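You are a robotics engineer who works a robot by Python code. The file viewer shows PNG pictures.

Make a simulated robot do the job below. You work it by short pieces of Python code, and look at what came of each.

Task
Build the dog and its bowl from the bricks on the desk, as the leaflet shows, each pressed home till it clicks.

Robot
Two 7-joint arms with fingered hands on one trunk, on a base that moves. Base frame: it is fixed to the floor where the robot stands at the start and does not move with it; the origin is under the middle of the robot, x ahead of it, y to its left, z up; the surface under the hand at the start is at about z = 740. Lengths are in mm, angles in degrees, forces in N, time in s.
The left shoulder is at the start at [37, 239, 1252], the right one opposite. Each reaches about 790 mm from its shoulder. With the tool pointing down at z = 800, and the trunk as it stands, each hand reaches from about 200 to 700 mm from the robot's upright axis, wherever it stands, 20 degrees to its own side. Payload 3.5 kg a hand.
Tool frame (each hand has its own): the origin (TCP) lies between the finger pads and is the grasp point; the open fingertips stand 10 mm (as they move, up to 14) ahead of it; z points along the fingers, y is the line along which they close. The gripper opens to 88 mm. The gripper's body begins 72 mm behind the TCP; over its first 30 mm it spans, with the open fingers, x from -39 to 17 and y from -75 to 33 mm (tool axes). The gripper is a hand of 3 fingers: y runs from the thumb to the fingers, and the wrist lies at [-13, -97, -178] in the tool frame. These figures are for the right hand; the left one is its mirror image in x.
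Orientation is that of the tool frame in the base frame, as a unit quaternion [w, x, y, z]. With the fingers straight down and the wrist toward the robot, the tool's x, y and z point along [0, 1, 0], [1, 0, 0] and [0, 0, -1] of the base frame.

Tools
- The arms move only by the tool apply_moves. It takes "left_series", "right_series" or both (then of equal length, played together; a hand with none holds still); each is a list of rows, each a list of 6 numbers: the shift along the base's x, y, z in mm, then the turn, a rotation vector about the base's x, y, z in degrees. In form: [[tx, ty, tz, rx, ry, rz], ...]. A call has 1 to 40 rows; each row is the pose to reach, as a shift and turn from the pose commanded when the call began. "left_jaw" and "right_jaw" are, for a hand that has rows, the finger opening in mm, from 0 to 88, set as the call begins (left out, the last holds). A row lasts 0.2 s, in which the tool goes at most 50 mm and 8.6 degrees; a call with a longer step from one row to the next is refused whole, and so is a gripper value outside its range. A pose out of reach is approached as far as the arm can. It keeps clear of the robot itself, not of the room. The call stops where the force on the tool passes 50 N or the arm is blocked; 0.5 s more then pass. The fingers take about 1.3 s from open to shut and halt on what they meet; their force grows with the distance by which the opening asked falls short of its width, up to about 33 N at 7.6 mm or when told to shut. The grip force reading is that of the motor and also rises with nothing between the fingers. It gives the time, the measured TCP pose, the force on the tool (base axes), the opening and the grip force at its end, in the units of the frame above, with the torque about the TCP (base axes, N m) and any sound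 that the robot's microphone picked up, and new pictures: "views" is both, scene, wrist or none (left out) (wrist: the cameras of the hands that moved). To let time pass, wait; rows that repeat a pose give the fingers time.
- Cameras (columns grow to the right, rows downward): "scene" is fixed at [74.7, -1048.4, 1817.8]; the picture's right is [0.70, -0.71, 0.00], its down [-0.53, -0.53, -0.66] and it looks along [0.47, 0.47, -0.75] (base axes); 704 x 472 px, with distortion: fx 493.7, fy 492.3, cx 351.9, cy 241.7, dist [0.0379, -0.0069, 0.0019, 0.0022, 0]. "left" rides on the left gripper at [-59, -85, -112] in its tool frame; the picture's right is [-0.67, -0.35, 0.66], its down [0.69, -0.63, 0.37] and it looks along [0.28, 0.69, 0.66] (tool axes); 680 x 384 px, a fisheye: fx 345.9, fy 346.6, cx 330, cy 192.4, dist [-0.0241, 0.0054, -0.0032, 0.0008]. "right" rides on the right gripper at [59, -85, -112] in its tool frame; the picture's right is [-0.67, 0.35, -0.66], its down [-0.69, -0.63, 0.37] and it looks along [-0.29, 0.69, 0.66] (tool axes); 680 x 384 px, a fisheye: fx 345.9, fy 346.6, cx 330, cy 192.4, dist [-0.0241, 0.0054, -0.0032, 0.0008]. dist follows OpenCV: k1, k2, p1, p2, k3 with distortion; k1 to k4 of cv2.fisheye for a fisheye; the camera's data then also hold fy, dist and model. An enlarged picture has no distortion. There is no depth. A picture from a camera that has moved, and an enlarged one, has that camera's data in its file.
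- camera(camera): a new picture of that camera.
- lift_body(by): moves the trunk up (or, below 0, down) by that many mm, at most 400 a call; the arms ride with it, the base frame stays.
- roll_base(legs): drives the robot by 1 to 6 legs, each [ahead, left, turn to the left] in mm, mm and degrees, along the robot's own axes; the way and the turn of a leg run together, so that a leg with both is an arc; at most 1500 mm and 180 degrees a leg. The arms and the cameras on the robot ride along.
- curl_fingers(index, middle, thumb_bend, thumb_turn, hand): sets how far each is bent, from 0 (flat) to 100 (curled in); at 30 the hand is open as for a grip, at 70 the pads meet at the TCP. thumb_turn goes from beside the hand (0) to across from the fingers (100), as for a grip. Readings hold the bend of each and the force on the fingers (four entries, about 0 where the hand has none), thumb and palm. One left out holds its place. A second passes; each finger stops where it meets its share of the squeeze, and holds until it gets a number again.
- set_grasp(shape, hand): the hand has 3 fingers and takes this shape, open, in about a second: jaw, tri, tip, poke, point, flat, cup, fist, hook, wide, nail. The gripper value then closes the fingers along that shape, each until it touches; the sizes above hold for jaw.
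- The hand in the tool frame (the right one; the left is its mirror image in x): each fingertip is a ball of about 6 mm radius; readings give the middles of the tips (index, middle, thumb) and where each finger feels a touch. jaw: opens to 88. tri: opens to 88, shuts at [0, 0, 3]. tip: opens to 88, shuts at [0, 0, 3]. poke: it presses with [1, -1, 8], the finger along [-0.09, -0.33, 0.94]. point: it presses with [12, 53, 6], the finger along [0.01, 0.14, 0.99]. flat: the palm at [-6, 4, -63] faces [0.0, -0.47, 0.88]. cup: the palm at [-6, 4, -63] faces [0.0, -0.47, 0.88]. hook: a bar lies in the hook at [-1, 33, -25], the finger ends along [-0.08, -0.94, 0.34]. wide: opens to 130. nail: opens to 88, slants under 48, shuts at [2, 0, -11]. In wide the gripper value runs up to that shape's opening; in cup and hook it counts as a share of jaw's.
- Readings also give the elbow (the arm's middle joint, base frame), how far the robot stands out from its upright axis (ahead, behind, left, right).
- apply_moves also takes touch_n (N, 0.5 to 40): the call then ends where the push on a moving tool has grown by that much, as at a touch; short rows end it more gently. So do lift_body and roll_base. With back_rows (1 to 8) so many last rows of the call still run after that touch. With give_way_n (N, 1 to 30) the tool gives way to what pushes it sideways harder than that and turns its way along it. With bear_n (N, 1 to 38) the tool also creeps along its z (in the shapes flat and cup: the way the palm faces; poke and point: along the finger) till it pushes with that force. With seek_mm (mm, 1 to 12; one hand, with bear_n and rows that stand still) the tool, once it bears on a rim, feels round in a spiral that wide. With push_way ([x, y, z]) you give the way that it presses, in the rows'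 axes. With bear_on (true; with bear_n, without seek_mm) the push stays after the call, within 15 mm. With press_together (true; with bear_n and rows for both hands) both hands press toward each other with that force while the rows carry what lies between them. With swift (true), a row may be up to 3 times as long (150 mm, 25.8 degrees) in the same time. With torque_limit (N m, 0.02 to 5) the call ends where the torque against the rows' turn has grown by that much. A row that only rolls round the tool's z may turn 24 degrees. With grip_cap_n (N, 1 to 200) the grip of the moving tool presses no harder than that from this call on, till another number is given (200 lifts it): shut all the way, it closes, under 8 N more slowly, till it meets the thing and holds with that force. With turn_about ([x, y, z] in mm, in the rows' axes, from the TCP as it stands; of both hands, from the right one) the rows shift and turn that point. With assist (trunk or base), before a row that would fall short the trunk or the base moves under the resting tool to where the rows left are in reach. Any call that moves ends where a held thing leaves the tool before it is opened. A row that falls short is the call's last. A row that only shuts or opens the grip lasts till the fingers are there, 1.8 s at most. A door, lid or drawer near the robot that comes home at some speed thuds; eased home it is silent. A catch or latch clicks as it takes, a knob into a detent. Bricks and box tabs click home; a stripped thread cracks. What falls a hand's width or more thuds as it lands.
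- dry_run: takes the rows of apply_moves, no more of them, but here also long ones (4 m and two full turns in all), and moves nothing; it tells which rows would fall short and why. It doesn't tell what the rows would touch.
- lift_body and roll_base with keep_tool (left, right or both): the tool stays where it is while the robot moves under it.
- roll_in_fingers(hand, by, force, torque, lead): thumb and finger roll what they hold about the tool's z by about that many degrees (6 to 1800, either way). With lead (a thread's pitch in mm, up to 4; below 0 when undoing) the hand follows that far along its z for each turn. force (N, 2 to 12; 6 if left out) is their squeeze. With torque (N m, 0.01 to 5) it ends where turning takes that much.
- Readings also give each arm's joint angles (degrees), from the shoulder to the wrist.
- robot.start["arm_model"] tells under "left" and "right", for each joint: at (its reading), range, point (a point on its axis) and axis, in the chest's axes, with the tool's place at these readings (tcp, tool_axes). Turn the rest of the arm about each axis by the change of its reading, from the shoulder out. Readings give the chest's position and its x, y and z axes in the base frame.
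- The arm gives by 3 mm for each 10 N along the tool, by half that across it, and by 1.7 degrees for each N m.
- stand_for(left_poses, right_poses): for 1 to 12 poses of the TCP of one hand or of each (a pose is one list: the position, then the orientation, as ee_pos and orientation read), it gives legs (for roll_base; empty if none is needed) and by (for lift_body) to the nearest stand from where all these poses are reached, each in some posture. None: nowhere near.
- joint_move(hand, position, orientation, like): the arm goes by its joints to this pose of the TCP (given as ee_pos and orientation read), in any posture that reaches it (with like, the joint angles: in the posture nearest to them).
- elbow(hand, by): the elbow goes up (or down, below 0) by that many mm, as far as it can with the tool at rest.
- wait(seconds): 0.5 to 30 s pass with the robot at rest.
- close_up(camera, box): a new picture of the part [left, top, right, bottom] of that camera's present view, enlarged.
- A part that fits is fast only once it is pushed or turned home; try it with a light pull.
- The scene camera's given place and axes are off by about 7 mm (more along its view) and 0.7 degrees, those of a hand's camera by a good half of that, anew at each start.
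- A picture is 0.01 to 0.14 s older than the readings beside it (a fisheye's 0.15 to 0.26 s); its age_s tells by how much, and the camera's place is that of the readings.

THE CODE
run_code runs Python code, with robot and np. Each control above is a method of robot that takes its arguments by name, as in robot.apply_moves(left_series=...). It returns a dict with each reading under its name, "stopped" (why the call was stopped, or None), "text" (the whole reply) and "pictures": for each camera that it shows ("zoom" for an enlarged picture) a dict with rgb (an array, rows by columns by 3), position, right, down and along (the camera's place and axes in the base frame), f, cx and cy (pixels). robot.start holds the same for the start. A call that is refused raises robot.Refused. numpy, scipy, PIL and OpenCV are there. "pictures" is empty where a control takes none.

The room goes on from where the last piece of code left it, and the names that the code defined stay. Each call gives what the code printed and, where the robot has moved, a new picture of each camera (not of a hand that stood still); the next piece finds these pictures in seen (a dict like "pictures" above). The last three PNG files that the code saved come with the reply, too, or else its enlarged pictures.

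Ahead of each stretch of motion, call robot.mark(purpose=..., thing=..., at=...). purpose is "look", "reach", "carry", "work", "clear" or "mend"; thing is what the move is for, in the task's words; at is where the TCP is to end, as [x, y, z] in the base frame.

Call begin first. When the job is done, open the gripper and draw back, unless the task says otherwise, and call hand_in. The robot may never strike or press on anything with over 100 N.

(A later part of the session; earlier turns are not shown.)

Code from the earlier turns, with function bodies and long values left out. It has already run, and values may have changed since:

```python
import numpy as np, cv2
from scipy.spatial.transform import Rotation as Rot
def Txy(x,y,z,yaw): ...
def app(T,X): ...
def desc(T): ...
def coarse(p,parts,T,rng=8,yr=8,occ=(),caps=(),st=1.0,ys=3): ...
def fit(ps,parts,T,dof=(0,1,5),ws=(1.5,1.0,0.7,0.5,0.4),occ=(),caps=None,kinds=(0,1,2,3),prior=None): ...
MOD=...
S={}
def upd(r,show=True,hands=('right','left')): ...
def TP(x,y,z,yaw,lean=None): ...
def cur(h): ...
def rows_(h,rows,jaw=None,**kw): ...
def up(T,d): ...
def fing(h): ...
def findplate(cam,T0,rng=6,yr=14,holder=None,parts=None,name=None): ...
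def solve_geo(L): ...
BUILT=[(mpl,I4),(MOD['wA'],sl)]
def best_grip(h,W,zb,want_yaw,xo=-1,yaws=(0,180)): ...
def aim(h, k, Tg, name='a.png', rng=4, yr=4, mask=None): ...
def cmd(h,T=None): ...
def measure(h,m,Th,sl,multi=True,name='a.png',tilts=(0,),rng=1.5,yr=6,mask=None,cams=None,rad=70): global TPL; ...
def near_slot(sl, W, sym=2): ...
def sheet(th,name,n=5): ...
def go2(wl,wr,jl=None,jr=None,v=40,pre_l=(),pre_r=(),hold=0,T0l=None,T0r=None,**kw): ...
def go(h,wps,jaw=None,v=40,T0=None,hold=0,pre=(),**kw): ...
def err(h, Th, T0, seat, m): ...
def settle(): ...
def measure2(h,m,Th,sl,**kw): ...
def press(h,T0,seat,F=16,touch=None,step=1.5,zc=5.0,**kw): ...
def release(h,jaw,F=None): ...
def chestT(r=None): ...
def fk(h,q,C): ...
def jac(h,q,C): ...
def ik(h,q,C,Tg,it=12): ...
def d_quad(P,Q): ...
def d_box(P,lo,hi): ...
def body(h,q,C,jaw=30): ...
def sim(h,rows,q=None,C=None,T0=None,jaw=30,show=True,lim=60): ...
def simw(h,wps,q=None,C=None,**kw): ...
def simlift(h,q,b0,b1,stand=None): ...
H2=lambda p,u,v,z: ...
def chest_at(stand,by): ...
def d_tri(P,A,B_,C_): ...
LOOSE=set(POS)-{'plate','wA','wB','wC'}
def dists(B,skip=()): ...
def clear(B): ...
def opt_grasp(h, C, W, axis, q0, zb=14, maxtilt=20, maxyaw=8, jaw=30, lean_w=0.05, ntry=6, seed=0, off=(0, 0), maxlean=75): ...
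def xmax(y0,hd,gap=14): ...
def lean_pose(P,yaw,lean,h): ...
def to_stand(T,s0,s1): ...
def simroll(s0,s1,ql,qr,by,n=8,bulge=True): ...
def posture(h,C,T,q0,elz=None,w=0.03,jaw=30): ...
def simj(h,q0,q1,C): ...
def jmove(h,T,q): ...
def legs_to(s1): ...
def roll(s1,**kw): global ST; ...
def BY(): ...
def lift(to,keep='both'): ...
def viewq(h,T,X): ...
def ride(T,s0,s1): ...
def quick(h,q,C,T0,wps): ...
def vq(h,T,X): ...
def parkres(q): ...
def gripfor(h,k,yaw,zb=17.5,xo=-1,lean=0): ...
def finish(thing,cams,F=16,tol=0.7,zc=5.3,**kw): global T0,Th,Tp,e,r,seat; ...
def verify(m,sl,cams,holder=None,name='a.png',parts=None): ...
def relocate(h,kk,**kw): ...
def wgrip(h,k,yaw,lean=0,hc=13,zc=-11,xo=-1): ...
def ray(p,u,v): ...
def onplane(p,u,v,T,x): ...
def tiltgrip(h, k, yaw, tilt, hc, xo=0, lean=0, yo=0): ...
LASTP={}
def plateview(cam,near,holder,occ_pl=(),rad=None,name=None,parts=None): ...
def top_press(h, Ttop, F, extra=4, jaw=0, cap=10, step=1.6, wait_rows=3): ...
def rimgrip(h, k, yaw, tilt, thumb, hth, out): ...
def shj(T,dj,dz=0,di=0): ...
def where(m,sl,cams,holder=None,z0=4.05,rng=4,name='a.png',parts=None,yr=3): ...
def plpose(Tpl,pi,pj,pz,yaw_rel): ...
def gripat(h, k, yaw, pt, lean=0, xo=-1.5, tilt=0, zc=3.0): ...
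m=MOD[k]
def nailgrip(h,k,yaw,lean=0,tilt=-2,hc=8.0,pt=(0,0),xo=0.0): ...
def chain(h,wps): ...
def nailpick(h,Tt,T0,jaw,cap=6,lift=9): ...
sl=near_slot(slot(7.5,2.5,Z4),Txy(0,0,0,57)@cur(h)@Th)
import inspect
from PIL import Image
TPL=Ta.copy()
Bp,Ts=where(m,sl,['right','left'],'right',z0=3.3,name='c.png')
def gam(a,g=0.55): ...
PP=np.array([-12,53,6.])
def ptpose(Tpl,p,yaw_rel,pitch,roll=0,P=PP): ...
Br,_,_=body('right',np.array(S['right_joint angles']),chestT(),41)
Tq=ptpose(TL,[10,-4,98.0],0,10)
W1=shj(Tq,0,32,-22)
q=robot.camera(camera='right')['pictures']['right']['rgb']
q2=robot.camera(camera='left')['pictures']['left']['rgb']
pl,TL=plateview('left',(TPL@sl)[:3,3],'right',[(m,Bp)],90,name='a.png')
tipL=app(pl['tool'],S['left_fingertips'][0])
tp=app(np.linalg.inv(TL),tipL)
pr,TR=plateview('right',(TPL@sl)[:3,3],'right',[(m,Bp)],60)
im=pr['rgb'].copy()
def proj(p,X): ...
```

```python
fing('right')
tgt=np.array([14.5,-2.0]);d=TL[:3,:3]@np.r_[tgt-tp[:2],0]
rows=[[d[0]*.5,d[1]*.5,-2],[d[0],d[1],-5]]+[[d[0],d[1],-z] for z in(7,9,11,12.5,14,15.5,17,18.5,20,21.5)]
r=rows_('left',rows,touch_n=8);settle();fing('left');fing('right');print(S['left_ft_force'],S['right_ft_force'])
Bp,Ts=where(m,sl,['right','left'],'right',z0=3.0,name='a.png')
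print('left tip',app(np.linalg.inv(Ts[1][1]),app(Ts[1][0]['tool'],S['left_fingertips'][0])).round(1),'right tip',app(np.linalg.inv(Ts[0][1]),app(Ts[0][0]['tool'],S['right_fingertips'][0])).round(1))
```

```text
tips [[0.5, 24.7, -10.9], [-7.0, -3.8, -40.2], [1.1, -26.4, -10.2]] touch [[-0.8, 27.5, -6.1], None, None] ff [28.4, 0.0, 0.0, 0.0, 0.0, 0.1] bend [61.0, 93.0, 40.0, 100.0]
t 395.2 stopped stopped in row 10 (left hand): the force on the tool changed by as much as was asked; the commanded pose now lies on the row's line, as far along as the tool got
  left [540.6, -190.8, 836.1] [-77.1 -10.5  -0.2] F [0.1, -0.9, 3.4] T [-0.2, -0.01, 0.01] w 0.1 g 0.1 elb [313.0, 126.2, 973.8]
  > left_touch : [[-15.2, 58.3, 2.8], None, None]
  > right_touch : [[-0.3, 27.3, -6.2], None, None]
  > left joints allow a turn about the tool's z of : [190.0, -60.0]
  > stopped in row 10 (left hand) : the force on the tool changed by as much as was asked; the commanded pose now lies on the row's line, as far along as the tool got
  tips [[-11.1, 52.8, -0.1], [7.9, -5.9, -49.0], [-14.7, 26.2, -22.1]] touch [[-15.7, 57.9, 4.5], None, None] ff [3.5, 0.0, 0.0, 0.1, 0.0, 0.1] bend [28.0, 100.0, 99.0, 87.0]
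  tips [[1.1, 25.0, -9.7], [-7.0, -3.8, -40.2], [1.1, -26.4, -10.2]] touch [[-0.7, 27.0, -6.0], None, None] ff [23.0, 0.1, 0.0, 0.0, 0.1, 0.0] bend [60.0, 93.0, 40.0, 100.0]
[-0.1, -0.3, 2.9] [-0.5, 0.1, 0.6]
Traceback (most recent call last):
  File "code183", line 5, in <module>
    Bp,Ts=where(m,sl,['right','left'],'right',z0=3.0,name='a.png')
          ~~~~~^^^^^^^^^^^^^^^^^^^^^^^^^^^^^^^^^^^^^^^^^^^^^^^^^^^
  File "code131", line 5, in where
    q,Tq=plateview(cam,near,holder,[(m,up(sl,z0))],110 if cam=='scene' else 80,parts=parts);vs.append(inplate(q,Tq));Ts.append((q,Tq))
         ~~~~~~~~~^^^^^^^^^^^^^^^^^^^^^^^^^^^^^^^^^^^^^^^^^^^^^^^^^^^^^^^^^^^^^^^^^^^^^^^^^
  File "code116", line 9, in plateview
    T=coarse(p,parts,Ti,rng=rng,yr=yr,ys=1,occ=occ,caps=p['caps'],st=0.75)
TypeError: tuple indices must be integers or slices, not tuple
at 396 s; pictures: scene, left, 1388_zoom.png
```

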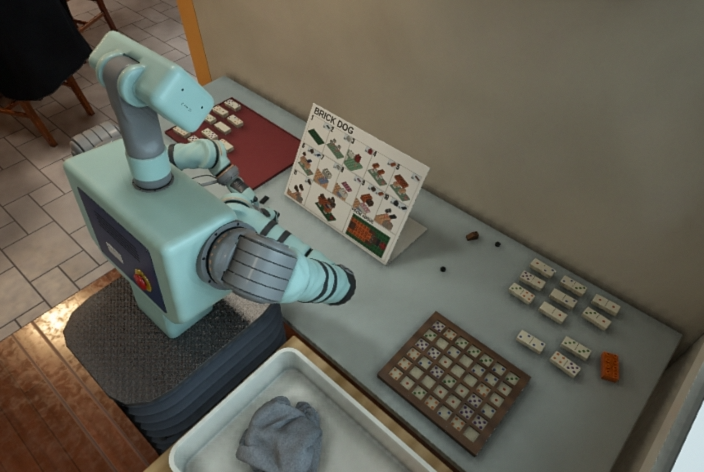

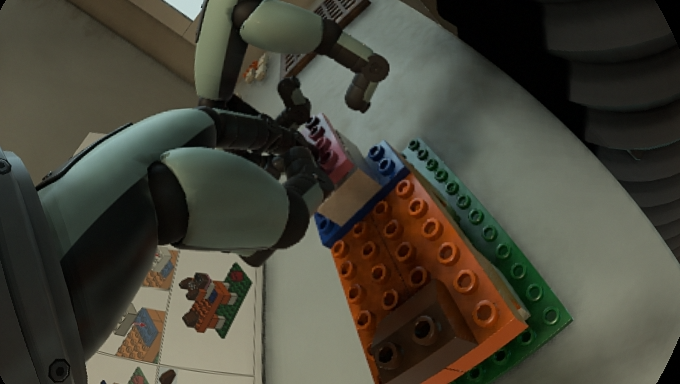

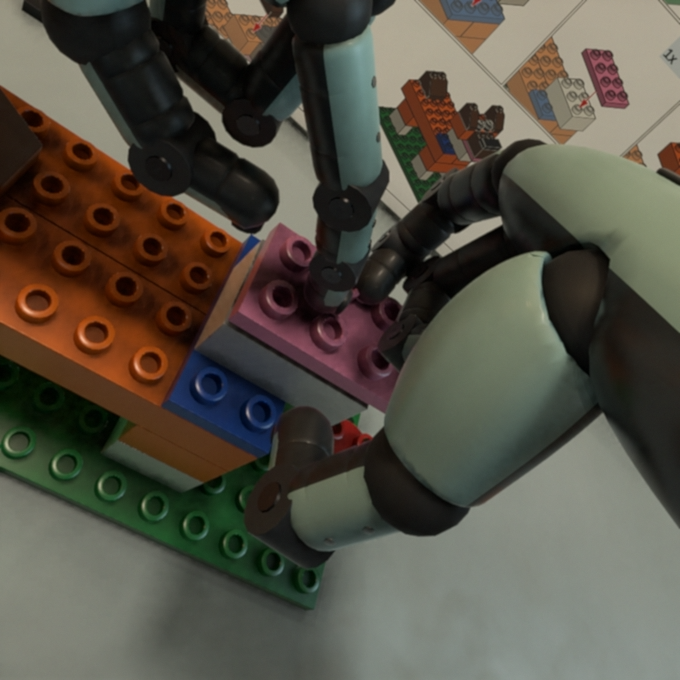

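```python
import linecache,re
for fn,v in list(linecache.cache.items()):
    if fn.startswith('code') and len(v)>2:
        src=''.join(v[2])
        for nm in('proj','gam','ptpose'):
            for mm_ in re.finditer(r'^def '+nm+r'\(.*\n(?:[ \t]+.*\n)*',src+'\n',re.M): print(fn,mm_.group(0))
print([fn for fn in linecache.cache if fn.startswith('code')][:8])
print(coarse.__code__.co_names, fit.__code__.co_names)
import types
users=[n for n,f in globals().items() if isinstance(f,types.FunctionType) and 'proj' in f.__code__.co_names];print(users)
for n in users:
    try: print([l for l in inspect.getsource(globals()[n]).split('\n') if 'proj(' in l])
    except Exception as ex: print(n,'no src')
```

```text
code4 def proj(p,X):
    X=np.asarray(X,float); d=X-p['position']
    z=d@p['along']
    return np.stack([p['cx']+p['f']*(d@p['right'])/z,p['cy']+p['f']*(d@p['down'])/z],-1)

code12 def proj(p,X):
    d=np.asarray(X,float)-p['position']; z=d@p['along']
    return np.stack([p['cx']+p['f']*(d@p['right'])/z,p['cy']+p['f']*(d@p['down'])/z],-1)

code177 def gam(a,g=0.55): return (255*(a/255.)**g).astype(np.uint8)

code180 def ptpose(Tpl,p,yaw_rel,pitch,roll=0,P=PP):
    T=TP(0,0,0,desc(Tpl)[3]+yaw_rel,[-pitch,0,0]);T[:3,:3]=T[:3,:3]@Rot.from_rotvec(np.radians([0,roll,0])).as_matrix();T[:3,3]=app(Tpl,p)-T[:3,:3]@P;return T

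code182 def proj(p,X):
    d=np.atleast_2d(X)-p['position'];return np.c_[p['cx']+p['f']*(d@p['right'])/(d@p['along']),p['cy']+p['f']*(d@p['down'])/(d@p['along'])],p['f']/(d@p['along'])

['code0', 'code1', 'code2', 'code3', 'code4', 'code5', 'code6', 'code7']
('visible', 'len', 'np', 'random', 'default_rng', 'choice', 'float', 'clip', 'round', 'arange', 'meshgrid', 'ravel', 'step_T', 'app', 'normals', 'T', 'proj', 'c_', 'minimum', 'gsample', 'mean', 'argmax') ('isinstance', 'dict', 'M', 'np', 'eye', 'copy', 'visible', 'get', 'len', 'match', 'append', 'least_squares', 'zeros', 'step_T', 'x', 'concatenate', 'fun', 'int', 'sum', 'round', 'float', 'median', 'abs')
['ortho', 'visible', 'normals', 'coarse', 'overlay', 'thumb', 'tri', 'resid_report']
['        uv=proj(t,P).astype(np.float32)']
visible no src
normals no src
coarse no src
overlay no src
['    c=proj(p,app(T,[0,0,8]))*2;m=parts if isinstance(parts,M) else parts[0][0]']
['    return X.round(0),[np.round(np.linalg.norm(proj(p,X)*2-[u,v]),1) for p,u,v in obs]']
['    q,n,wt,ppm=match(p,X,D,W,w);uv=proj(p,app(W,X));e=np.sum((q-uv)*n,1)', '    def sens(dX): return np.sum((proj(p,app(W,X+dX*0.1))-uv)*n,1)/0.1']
at 396 s; pictures: none, as the robot has not moved
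```

```python
def proj(p,X):
    d=np.asarray(X,float)-p['position']; z=d@p['along']
    return np.stack([p['cx']+p['f']*(d@p['right'])/z,p['cy']+p['f']*(d@p['down'])/z],-1)
import dis
def gl(code):
    s={i.argval for i in dis.get_instructions(code) if i.opname=='LOAD_GLOBAL'}
    for c in code.co_consts:
        if isinstance(c,types.CodeType): s|=gl(c)
    return s
G=set().union(*[gl(f.__code__) for f in list(globals().values()) if isinstance(f,types.FunctionType) and f.__code__.co_filename.startswith('code')])
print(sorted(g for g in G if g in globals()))
Bp,Ts=where(m,sl,['right','left'],'right',z0=3.0,name='a.png')
print('left tip',app(np.linalg.inv(Ts[1][1]),app(Ts[1][0]['tool'],S['left_fingertips'][0])).round(1),'right tip',app(np.linalg.inv(Ts[0][1]),app(Ts[0][0]['tool'],S['right_fingertips'][0])).round(1))
```

```text
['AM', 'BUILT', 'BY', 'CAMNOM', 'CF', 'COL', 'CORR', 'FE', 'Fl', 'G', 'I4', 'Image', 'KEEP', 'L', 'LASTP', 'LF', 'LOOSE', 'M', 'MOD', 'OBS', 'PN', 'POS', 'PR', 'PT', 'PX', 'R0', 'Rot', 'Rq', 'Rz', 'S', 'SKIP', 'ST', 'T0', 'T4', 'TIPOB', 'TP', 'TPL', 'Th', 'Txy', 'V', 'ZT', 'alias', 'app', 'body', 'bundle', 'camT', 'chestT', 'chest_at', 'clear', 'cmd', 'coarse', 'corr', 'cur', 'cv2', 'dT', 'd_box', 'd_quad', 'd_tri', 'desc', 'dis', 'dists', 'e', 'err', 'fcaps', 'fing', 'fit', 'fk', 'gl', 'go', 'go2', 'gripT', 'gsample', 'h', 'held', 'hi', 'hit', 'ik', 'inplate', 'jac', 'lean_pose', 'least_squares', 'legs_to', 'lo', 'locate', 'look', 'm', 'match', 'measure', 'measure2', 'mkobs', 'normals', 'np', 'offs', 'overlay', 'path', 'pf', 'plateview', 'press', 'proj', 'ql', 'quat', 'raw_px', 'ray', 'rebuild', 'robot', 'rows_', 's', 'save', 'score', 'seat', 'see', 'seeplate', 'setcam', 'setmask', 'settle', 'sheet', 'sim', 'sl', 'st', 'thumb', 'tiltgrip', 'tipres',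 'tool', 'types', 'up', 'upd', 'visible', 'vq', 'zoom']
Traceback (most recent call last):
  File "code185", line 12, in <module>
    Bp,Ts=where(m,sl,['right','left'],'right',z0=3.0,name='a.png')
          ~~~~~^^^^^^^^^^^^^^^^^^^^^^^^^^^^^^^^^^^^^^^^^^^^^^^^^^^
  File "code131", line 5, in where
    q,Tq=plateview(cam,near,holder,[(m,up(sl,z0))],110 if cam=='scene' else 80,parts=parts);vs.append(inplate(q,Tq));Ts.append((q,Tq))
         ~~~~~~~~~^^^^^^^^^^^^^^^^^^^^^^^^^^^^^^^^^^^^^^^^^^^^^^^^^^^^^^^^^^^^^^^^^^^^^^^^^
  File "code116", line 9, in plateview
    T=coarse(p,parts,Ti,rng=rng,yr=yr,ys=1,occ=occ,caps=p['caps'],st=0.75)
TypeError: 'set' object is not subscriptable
at 396 s; pictures: 1391_zoom.png
```

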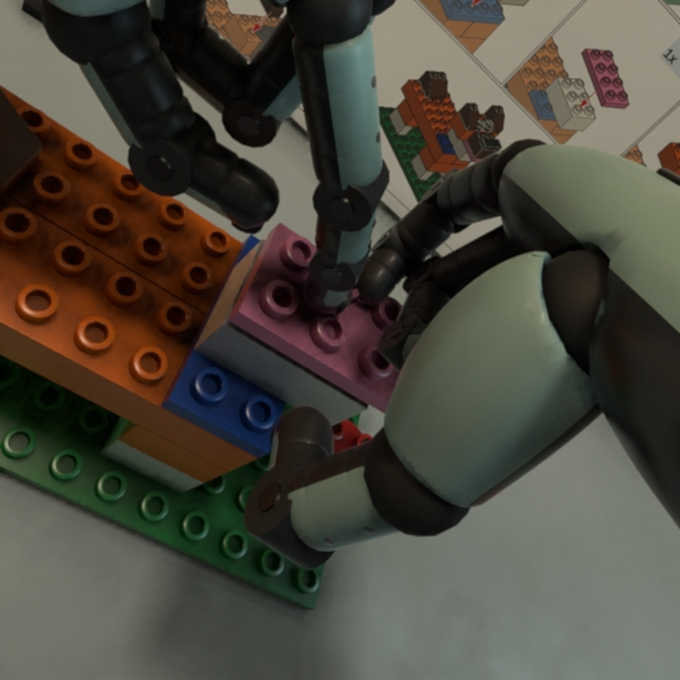

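```python
FUN={n:f for n,f in list(globals().items()) if isinstance(f,types.FunctionType) and f.__code__.co_filename.startswith('code')}
for g_ in('G','s','st','tool','L','V','hi','lo','pf','ql'): print(g_,[n for n,f in FUN.items() if g_ in gl(f.__code__)])
def grep(pat,maxn=20):
    n=0
    for fn,v in list(linecache.cache.items()):
        if fn.startswith('code') and len(v)>2:
            for l in v[2]:
                if re.search(pat,l): print(fn,l.rstrip()[:260]);n+=1
                if n>=maxn: return
grep(r'(^|;|\s)G\s*=');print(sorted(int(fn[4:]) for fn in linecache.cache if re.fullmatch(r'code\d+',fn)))
```

```text
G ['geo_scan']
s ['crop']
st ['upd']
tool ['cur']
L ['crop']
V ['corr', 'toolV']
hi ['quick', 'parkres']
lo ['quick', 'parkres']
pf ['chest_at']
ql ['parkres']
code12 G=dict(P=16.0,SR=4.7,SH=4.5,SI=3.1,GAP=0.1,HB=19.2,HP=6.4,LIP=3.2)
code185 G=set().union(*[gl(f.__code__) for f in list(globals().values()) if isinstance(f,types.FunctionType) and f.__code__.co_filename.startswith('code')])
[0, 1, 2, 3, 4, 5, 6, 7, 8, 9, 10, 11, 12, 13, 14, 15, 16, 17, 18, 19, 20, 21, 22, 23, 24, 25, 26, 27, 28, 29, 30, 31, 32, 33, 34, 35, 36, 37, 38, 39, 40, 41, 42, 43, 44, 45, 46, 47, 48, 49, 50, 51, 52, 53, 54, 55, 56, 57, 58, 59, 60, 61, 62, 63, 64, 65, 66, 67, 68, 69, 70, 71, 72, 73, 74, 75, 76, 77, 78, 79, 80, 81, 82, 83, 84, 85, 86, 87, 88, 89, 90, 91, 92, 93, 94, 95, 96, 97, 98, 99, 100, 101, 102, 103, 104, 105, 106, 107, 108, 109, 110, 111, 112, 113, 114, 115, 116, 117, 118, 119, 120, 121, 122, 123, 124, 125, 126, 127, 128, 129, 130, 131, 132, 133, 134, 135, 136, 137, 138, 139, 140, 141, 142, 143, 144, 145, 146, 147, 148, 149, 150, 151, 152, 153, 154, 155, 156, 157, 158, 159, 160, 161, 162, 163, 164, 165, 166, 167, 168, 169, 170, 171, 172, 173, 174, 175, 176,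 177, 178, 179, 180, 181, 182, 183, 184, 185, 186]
at 396 s; pictures: none, as the robot has not moved
```

```python
grep(r"G\.update|G\[[^\]]*\]\s*=[^=]");grep(r"G\['",12)
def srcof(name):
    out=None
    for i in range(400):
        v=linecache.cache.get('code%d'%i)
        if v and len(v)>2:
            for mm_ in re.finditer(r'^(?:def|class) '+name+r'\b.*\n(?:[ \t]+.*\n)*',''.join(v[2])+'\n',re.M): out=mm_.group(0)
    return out
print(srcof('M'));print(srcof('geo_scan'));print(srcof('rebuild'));print({k_:v for k_,v in vars(MOD['pink']).items() if np.isscalar(v)})
```

```text
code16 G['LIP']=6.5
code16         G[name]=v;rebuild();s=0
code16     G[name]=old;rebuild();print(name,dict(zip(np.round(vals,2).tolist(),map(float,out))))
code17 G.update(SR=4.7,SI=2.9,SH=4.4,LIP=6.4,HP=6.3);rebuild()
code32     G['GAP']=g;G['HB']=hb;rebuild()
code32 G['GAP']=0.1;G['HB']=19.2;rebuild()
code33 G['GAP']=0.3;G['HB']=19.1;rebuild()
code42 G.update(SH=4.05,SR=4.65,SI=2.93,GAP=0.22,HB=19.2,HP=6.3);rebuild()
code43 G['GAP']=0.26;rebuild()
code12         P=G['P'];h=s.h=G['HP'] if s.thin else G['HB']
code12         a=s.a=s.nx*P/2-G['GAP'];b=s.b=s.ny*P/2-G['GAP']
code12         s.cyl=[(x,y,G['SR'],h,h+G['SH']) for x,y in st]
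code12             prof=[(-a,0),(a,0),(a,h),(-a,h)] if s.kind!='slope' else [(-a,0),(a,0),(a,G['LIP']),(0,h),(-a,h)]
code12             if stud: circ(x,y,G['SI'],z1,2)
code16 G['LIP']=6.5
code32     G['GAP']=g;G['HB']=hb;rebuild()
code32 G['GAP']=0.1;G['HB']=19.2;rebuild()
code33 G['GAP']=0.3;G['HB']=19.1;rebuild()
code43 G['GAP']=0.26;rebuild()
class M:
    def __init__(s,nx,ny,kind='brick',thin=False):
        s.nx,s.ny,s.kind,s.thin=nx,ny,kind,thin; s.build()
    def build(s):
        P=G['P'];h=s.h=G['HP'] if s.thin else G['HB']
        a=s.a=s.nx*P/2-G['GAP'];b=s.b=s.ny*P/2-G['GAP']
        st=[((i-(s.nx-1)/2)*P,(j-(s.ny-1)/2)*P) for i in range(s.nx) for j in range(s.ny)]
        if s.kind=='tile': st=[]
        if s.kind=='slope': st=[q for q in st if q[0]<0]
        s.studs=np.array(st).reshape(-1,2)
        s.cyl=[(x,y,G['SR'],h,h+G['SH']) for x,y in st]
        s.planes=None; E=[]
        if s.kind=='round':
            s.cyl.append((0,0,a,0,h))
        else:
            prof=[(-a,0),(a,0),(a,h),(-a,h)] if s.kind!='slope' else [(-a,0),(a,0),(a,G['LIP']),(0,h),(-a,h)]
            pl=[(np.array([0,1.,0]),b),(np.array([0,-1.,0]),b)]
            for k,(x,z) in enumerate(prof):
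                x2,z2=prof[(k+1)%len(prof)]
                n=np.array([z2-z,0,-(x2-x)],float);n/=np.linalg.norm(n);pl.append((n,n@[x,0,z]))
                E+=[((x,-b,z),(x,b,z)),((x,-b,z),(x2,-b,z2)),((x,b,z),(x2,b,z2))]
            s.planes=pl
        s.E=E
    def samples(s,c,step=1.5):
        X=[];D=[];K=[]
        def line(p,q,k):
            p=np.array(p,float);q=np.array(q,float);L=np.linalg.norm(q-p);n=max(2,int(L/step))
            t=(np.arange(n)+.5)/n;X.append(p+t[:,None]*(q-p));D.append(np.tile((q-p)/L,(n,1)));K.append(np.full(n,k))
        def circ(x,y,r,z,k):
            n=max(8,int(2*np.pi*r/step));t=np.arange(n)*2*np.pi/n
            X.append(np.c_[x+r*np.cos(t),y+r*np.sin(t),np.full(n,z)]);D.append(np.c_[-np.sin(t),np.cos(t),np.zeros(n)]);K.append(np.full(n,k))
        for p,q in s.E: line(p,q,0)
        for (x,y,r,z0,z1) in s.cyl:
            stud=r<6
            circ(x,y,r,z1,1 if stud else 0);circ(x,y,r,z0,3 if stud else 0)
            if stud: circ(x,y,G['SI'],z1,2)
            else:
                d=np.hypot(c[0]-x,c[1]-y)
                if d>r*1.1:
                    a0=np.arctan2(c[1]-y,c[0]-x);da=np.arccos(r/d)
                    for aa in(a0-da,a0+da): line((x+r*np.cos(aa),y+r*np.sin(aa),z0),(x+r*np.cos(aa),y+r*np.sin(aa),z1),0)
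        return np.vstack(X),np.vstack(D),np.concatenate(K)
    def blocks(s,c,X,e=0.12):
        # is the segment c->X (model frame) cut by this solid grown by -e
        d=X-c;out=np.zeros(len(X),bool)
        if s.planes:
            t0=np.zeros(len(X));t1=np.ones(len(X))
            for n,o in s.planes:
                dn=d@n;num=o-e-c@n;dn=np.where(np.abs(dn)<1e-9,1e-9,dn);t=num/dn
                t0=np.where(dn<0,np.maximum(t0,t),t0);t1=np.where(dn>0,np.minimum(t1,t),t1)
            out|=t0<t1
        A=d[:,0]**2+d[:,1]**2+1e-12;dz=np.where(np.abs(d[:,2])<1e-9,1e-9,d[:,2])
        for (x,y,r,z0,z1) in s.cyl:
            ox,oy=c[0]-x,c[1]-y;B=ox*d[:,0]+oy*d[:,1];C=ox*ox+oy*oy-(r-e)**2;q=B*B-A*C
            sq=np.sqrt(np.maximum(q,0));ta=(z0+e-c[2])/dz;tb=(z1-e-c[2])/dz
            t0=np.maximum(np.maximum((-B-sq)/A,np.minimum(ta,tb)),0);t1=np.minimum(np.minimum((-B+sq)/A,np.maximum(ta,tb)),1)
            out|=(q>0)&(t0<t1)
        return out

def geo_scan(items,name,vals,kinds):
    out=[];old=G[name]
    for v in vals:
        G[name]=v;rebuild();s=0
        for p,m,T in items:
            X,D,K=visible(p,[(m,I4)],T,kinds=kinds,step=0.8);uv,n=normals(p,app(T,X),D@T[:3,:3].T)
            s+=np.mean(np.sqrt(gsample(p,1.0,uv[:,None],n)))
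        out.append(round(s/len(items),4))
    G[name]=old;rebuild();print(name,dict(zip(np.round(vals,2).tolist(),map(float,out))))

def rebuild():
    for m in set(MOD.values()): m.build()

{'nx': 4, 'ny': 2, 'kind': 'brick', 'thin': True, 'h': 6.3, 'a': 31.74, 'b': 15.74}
at 396 s; pictures: none, as the robot has not moved
```

```python
G=dict(P=16.0,SR=4.65,SH=4.05,SI=2.93,GAP=0.26,HB=19.2,HP=6.3,LIP=6.4)
Bp,Ts=where(m,sl,['right','left'],'right',z0=3.0,name='a.png')
def tipsin(Ts,hs=('right','left')):
    for (q_,T_),h_ in zip(Ts,hs): print(h_,'index in plate',app(np.linalg.inv(T_),app(q_['tool'],S[h_+'_fingertips'][0])).round(1))
tipsin(Ts)
```

```text
right plate [542.07, -228.09, 740.74, -77.64, -0.16, -0.07] 0.116 2289 2757
left plate [539.05, -228.29, 740.8, -77.65, -0.21, 0.13] 0.091 2070 2290
where: plate-frame offset [0.16 0.1  3.16] rot [2.8  0.16 0.27] corner z [3.85 2.31 4.02 2.48] 0.088 658 868
right index in plate [ 30.6  10.7 103.8]
left index in plate [ 14.9  -2.2 106.3]
at 396 s; pictures: a.png
```

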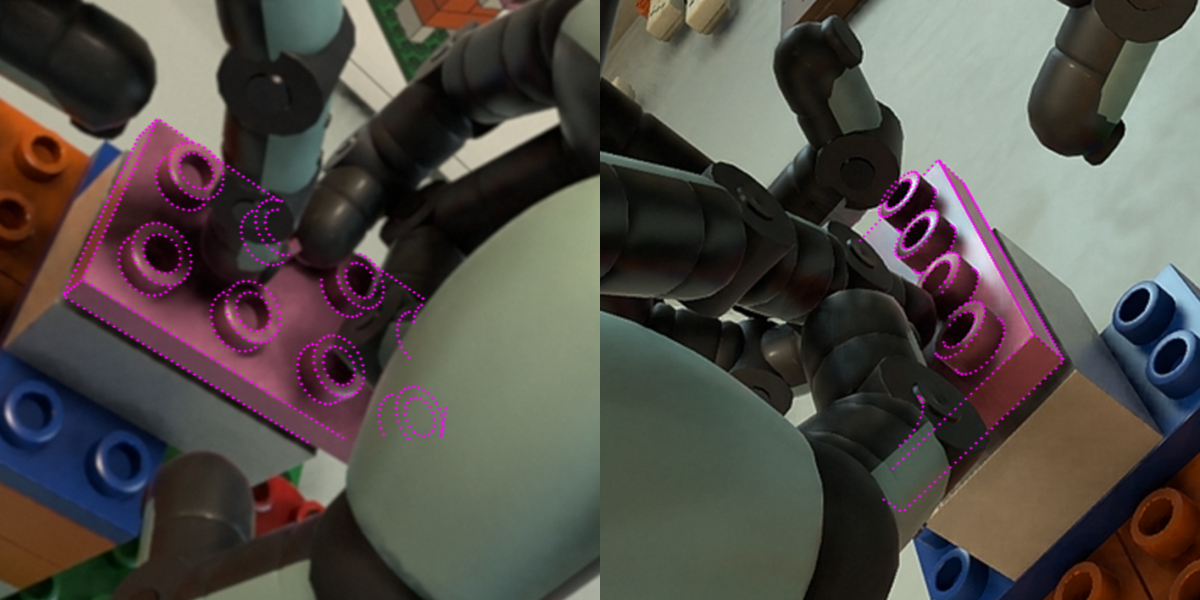

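```python
robot.mark(purpose='work',thing='press home: pink plate',at=[float(v) for v in cur('left')[:3,3]-[0,0,3]])
r=rows_('left',[[0,0,0]]*3,bear_n=18,bear_on=True,push_way=[0,0,-1]);print(r.get('heard'));fing('left');fing('right')
r=rows_('right',[[0,0,-z] for z in(1,2,3,4,5,6,7)],touch_n=13);print(r.get('heard'));fing('left');fing('right');print(S['left_ft_force'],S['right_ft_force'])
Bp,Ts=where(m,sl,['right','left'],'right',z0=1.5,name='a.png');tipsin(Ts)
```

```text
t 396.8 stopped None
  left [540.0, -190.1, 832.9] [-77.2 -11.5  -0.1] F [-1.2, 3.8, 13.9] T [-0.85, 0.04, -0.14] w 0.1 g 0.0 elb [306.2, 126.7, 974.8]
  > left_mean force : [-1.22, 2.66, 11.08]
  > left_still pressing with : 18
  > left_touch : [[-14.9, 58.9, 3.2], None, None]
  > right_mean force : [-0.55, -0.31, 1.18]
  > right_touch : [[0.0, 25.0, -5.0], None, None]
  > left joints allow a turn about the tool's z of : [190.0, -80.0]
None
  tips [[-11.7, 54.3, -0.7], [7.9, -5.9, -49.0], [-14.7, 26.2, -22.1]] touch [[-14.9, 58.9, 3.2], None, None] ff [14.1, 0.0, 0.0, 0.0, 0.0, 0.1] bend [27.0, 100.0, 99.0, 87.0]
  tips [[0.2, 24.8, -9.7], [-7.0, -3.8, -40.2], [1.1, -26.4, -10.2]] touch [[0.0, 25.0, -5.0], None, None] ff [2.1, 0.0, 0.0, 0.1, 0.0, 0.0] bend [60.0, 93.0, 40.0, 100.0]
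t 398.7 stopped None
  right [533.1, -257.9, 830.4] [ 4.7 -0.5  7.6] F [1.0, -1.3, 7.9] T [0.03, -0.18, -0.03] w 38.9 g 0.1 elb [501.1, -573.1, 926.5]
  > left_still pressing with : 18
  > left_touch : [[-14.4, 59.4, 3.2], None, None]
  > right_touch : [[-2.3, 22.1, -6.5], None, None]
  > right joints allow a turn about the tool's z of : [20.0, -170.0]
  > heard : click
click
  tips [[-12.1, 55.5, -1.8], [7.9, -5.9, -49.0], [-14.7, 26.2, -22.1]] touch [[-14.4, 59.4, 3.2], None, None] ff [18.0, 0.2, 0.0, 0.1, 0.1, 0.0] bend [27.0, 100.0, 99.0, 87.0]
  tips [[1.4, 25.8, -11.0], [-7.0, -3.8, -40.2], [1.1, -26.4, -10.2]] touch [[-2.3, 22.1, -6.5], None, None] ff [8.4, 0.1, 0.0, 0.0, 0.0, 0.1] bend [62.0, 93.0, 40.0, 100.0]
[-0.8, 3.8, 18.1] [1.0, -1.3, 7.9]
right plate [542.18, -228.03, 739.1, -77.8, -0.07, -0.06] 0.118 2223 2661
left plate [539.44, -230.13, 740.55, -77.55, -0.27, 0.1] 0.092 2031 2287
where: plate-frame offset [0.09 0.07 0.14] rot [-0.11  0.19  0.37] corner z [0.01 0.07 0.22 0.28] 0.088 526 719
right index in plate [ 30.2  11.7 101.5]
left index in plate [ 17.   -3.  104.5]
at 399 s; pictures: scene, right, left, a.png
```

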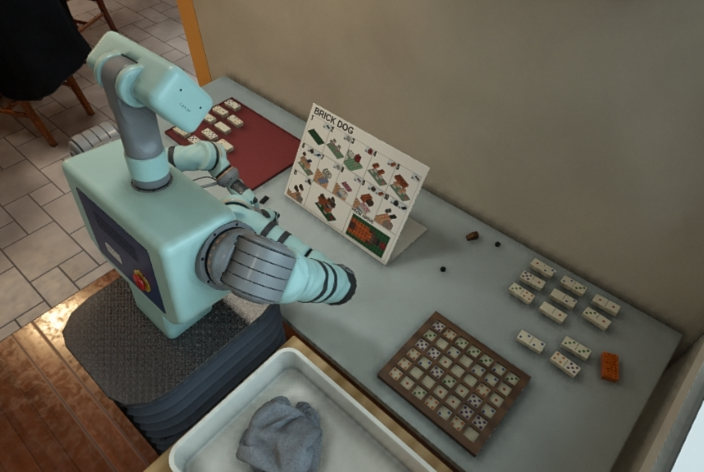

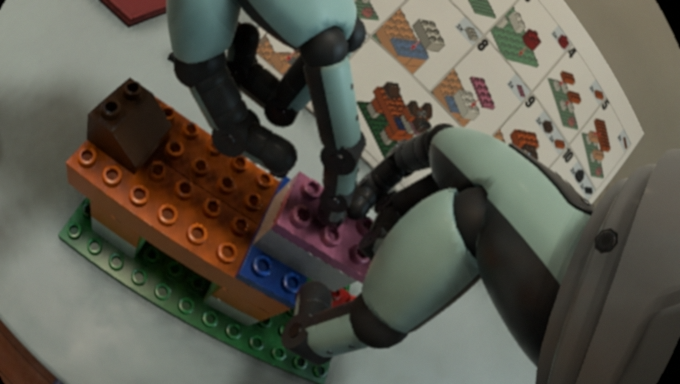

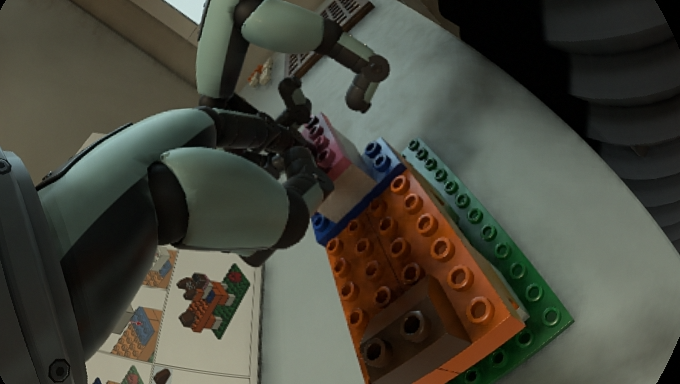

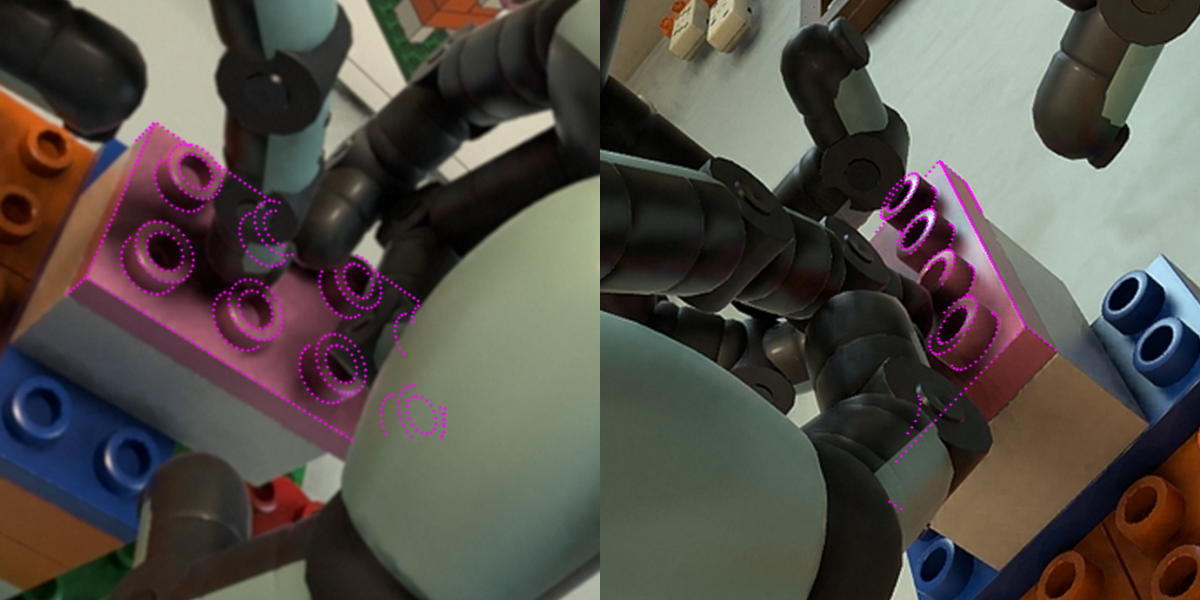

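```python
BUILT.append((m,sl));LOOSE.discard('pink')
robot.mark(purpose='clear',thing='pink plate',at=[535.,-260.,860.])
r=rows_('right',[[0.3,0,2],[1,0,4],[2,0,7],[3,-1,14],[3,-4,28]]);fing('right');print(S['right_ft_force'])
if S['right_finger forces'][0]<1:
    r=rows_('left',[[0,0,3],[0,0,7],[0,1,13],[0,4,26]]);fing('left')
    settle();verify(m,sl,['right','left'],None)
```

```text
t 400.2 stopped None
  right [535.6, -261.8, 854.7] [4.7 0.  7.5] F [0.9, -0.7, -0.1] T [-0.01, -0.01, 0.03] w 39.0 g 0.2 elb [496.6, -567.5, 923.1]
  > left_still pressing with : 18
  > left_touch : [[-15.1, 59.2, 2.9], None, None]
  > right joints allow a turn about the tool's z of : [10.0, -140.0]
  tips [[1.4, 25.8, -11.0], [-7.0, -3.8, -40.2], [1.1, -26.4, -10.2]] touch [[-2.3, 22.1, -6.5], None, None] ff [0.1, 0.0, 0.0, 0.0, 0.1, 0.0] bend [61.0, 93.0, 39.0, 100.0]
[0.9, -0.7, -0.1]
t 401.5 stopped None
  left [540.7, -187.3, 850.4] [-77.1 -10.1   0.1] F [0.7, 0.7, 0.2] T [-0.03, 0.01, -0.03] w 80.6 g 0.1 elb [313.9, 135.4, 985.7]
  > left joints allow a turn about the tool's z of : [190.0, -40.0]
  tips [[-9.8, 42.9, 2.7], [7.9, -5.9, -49.0], [-14.7, 26.2, -22.1]] touch [[-15.1, 59.2, 2.9], None, None] ff [0.1, 0.1, 0.0, 0.0, 0.1, 0.0] bend [37.0, 100.0, 99.0, 87.0]
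right plate [542.78, -228.56, 740.53, -78.1, -0.1, -0.07] 0.105 1448 2661
left plate [540.68, -230.95, 740.02, -77.84, -0.2, 0.09] 0.091 1064 1889
verify: xyz [-0.16 -0.11  0.15] rot [ 0.07 -0.15  0.32] corner z [0.05 0.09 0.21 0.25] 0.067 586 960
at 402 s; pictures: scene, right, left, a.png
```

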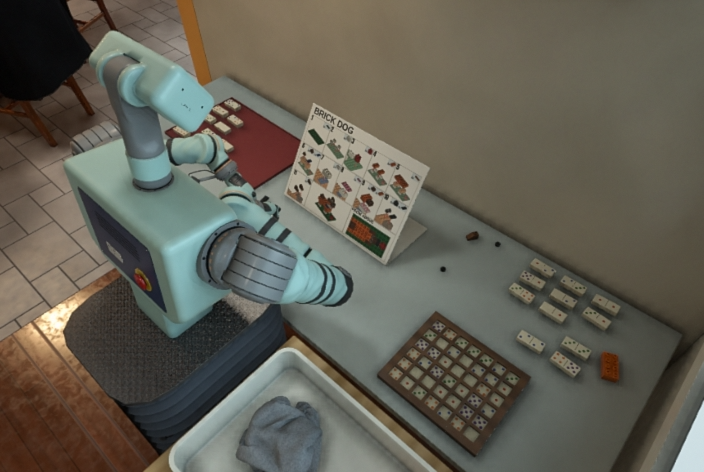

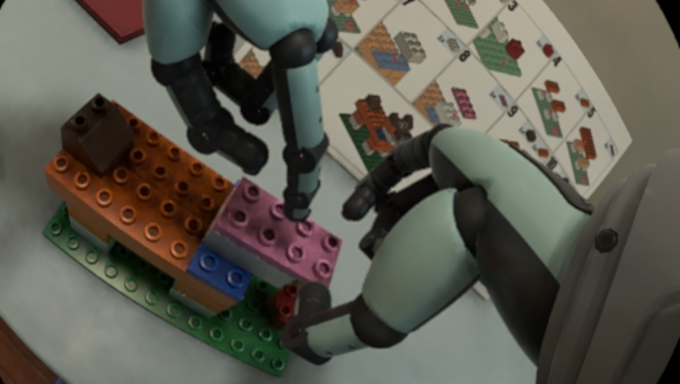

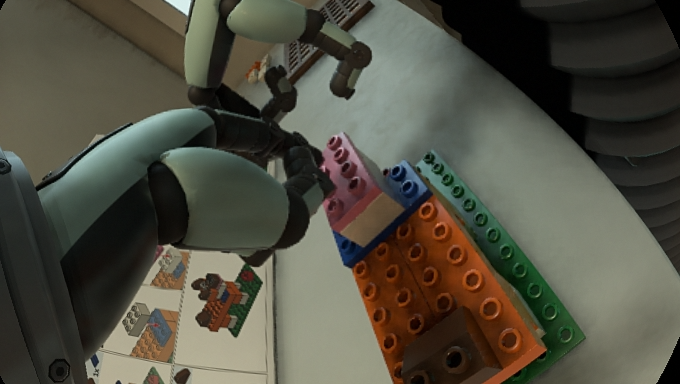

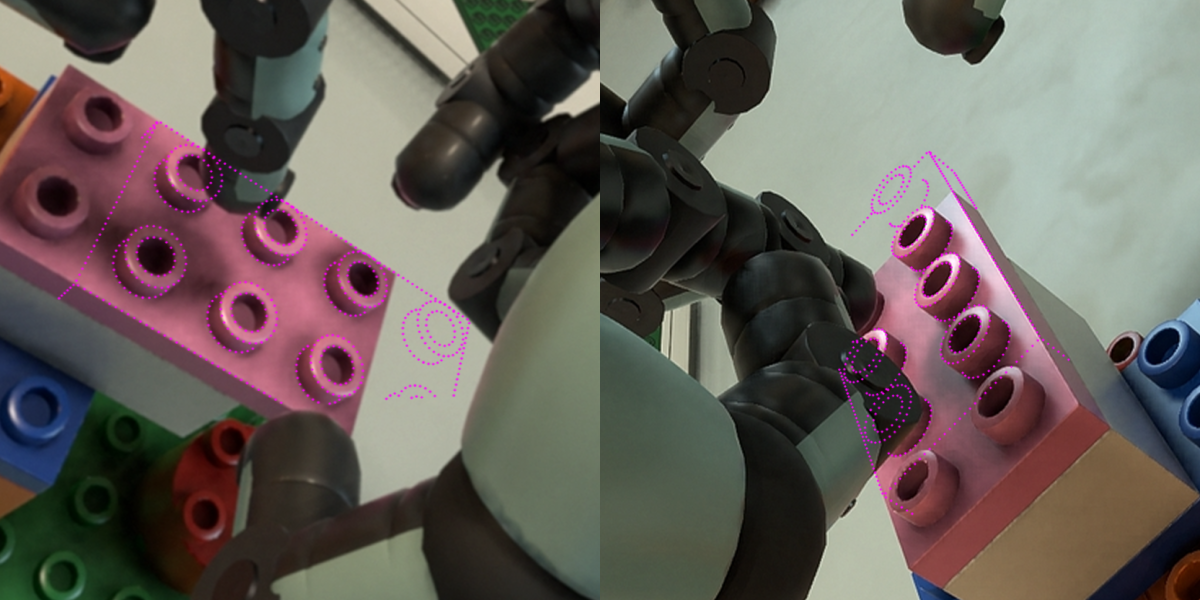

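```python
settle();fing('left');print(r['text'])
Tg0=shj(LASTP['right'],0,0,-16)
Ta=findplate('right',Tg0,rng=5,yr=4,holder='left',name='a.png');Tg0=shj(LASTP['left'],0,0,-16)
Tb=findplate('left',Tg0,rng=5,yr=4,holder='right')
LASTP['right']=Ta;LASTP['left']=Tb;TPL=Txy(Ta[0,3],Ta[1,3],TPL[2,3],desc(Ta)[3])
verify(m,sl,['right','left'],None,name='b.png');
```

```text
tips [[-11.2, 52.7, -0.3], [7.9, -5.9, -49.0], [-14.7, 26.2, -22.1]] touch [[-15.1, 59.2, 2.9], None, None] ff [0.0, 0.0, 0.1, 0.1, 0.0, 0.1] bend [29.0, 100.0, 99.0, 87.0]
time_s: 401.5
left_ee_pos: [540.7, -187.3, 850.4]
left_orientation: [0.087, 0.99, 0.112, 0.011]
left_ft_force: [0.7, 0.7, 0.2]
left_torque: [-0.03, 0.01, -0.03]
left_grip_width: 80.6
left_grasp_force: 0.1
left_shape: point
left_bend: [37.0, 100.0, 99.0, 87.0]
left_finger forces: [0.1, 0.1, 0.0, 0.0, 0.1, 0.0]
left_fingertips: [[-9.8, 42.9, 2.7], [7.9, -5.9, -49.0], [-14.7, 26.2, -22.1]]
left_joint angles: [10.1, 56.1, -25.4, 132.2, 94.6, -67.7, -16.5]
left_elbow: [313.9, 135.4, 985.7]
right_ee_pos: [536.1, -261.9, 854.4]
right_orientation: [-0.048, 0.676, 0.734, 0.044]
right_ft_force: [-0.3, 0.3, 0.2]
right_torque: [-0.02, 0.04, 0.04]
right_grip_width: 39.2
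right_grasp_force: 0.0
right_shape: nail
right_bend: [61.0, 93.0, 39.0, 100.0]
right_finger forces: [0.1, 0.0, 0.0, 0.1, 0.0, 0.0]
right_fingertips: [[1.4, 25.8, -11.0], [-7.0, -3.8, -40.2], [1.1, -26.4, -10.2]]
right_joint angles: [42.8, 8.0, -71.8, 122.1, 57.4, -145.4, 144.5]
right_elbow: [496.7, -566.4, 921.0]
left joints allow a turn about the tool's z of: [190.0, -40.0]
trunk travel left (down, up): [-244.0, 210.0]
robot x, y, heading: [245.0, -351.4, 3.3]
stands out: [352.0, 256.0, 558.0, 308.0]
chest position: [252.1, -348.6, 1167.3]
chest axes: [[0.9912, 0.0549, -0.1202], [-0.0555, 0.9985, -0.0011], [0.12, 0.0078, 0.9927]]
right plate [539.41, -212.83, 740.59, -78.08, -0.1, -0.07] 0.168 4227 4920
left plate [537.27, -215.24, 740.29, -77.88, -0.2, 0.09] 0.138 4196 4742
right plate [539.42, -212.81, 740.6, -78.09, -0.09, -0.03] 0.112 2566 3014
left plate [537.31, -215.3, 740.11, -77.88, -0.24, 0.11] 0.089 1763 1893
verify: xyz [-0.04 -0.02  0.22] rot [ 0.19 -0.29  0.35] corner z [0.01 0.11 0.33 0.43] 0.07 917 1103
at 403 s; pictures: scene, left, a.png, b.png
```

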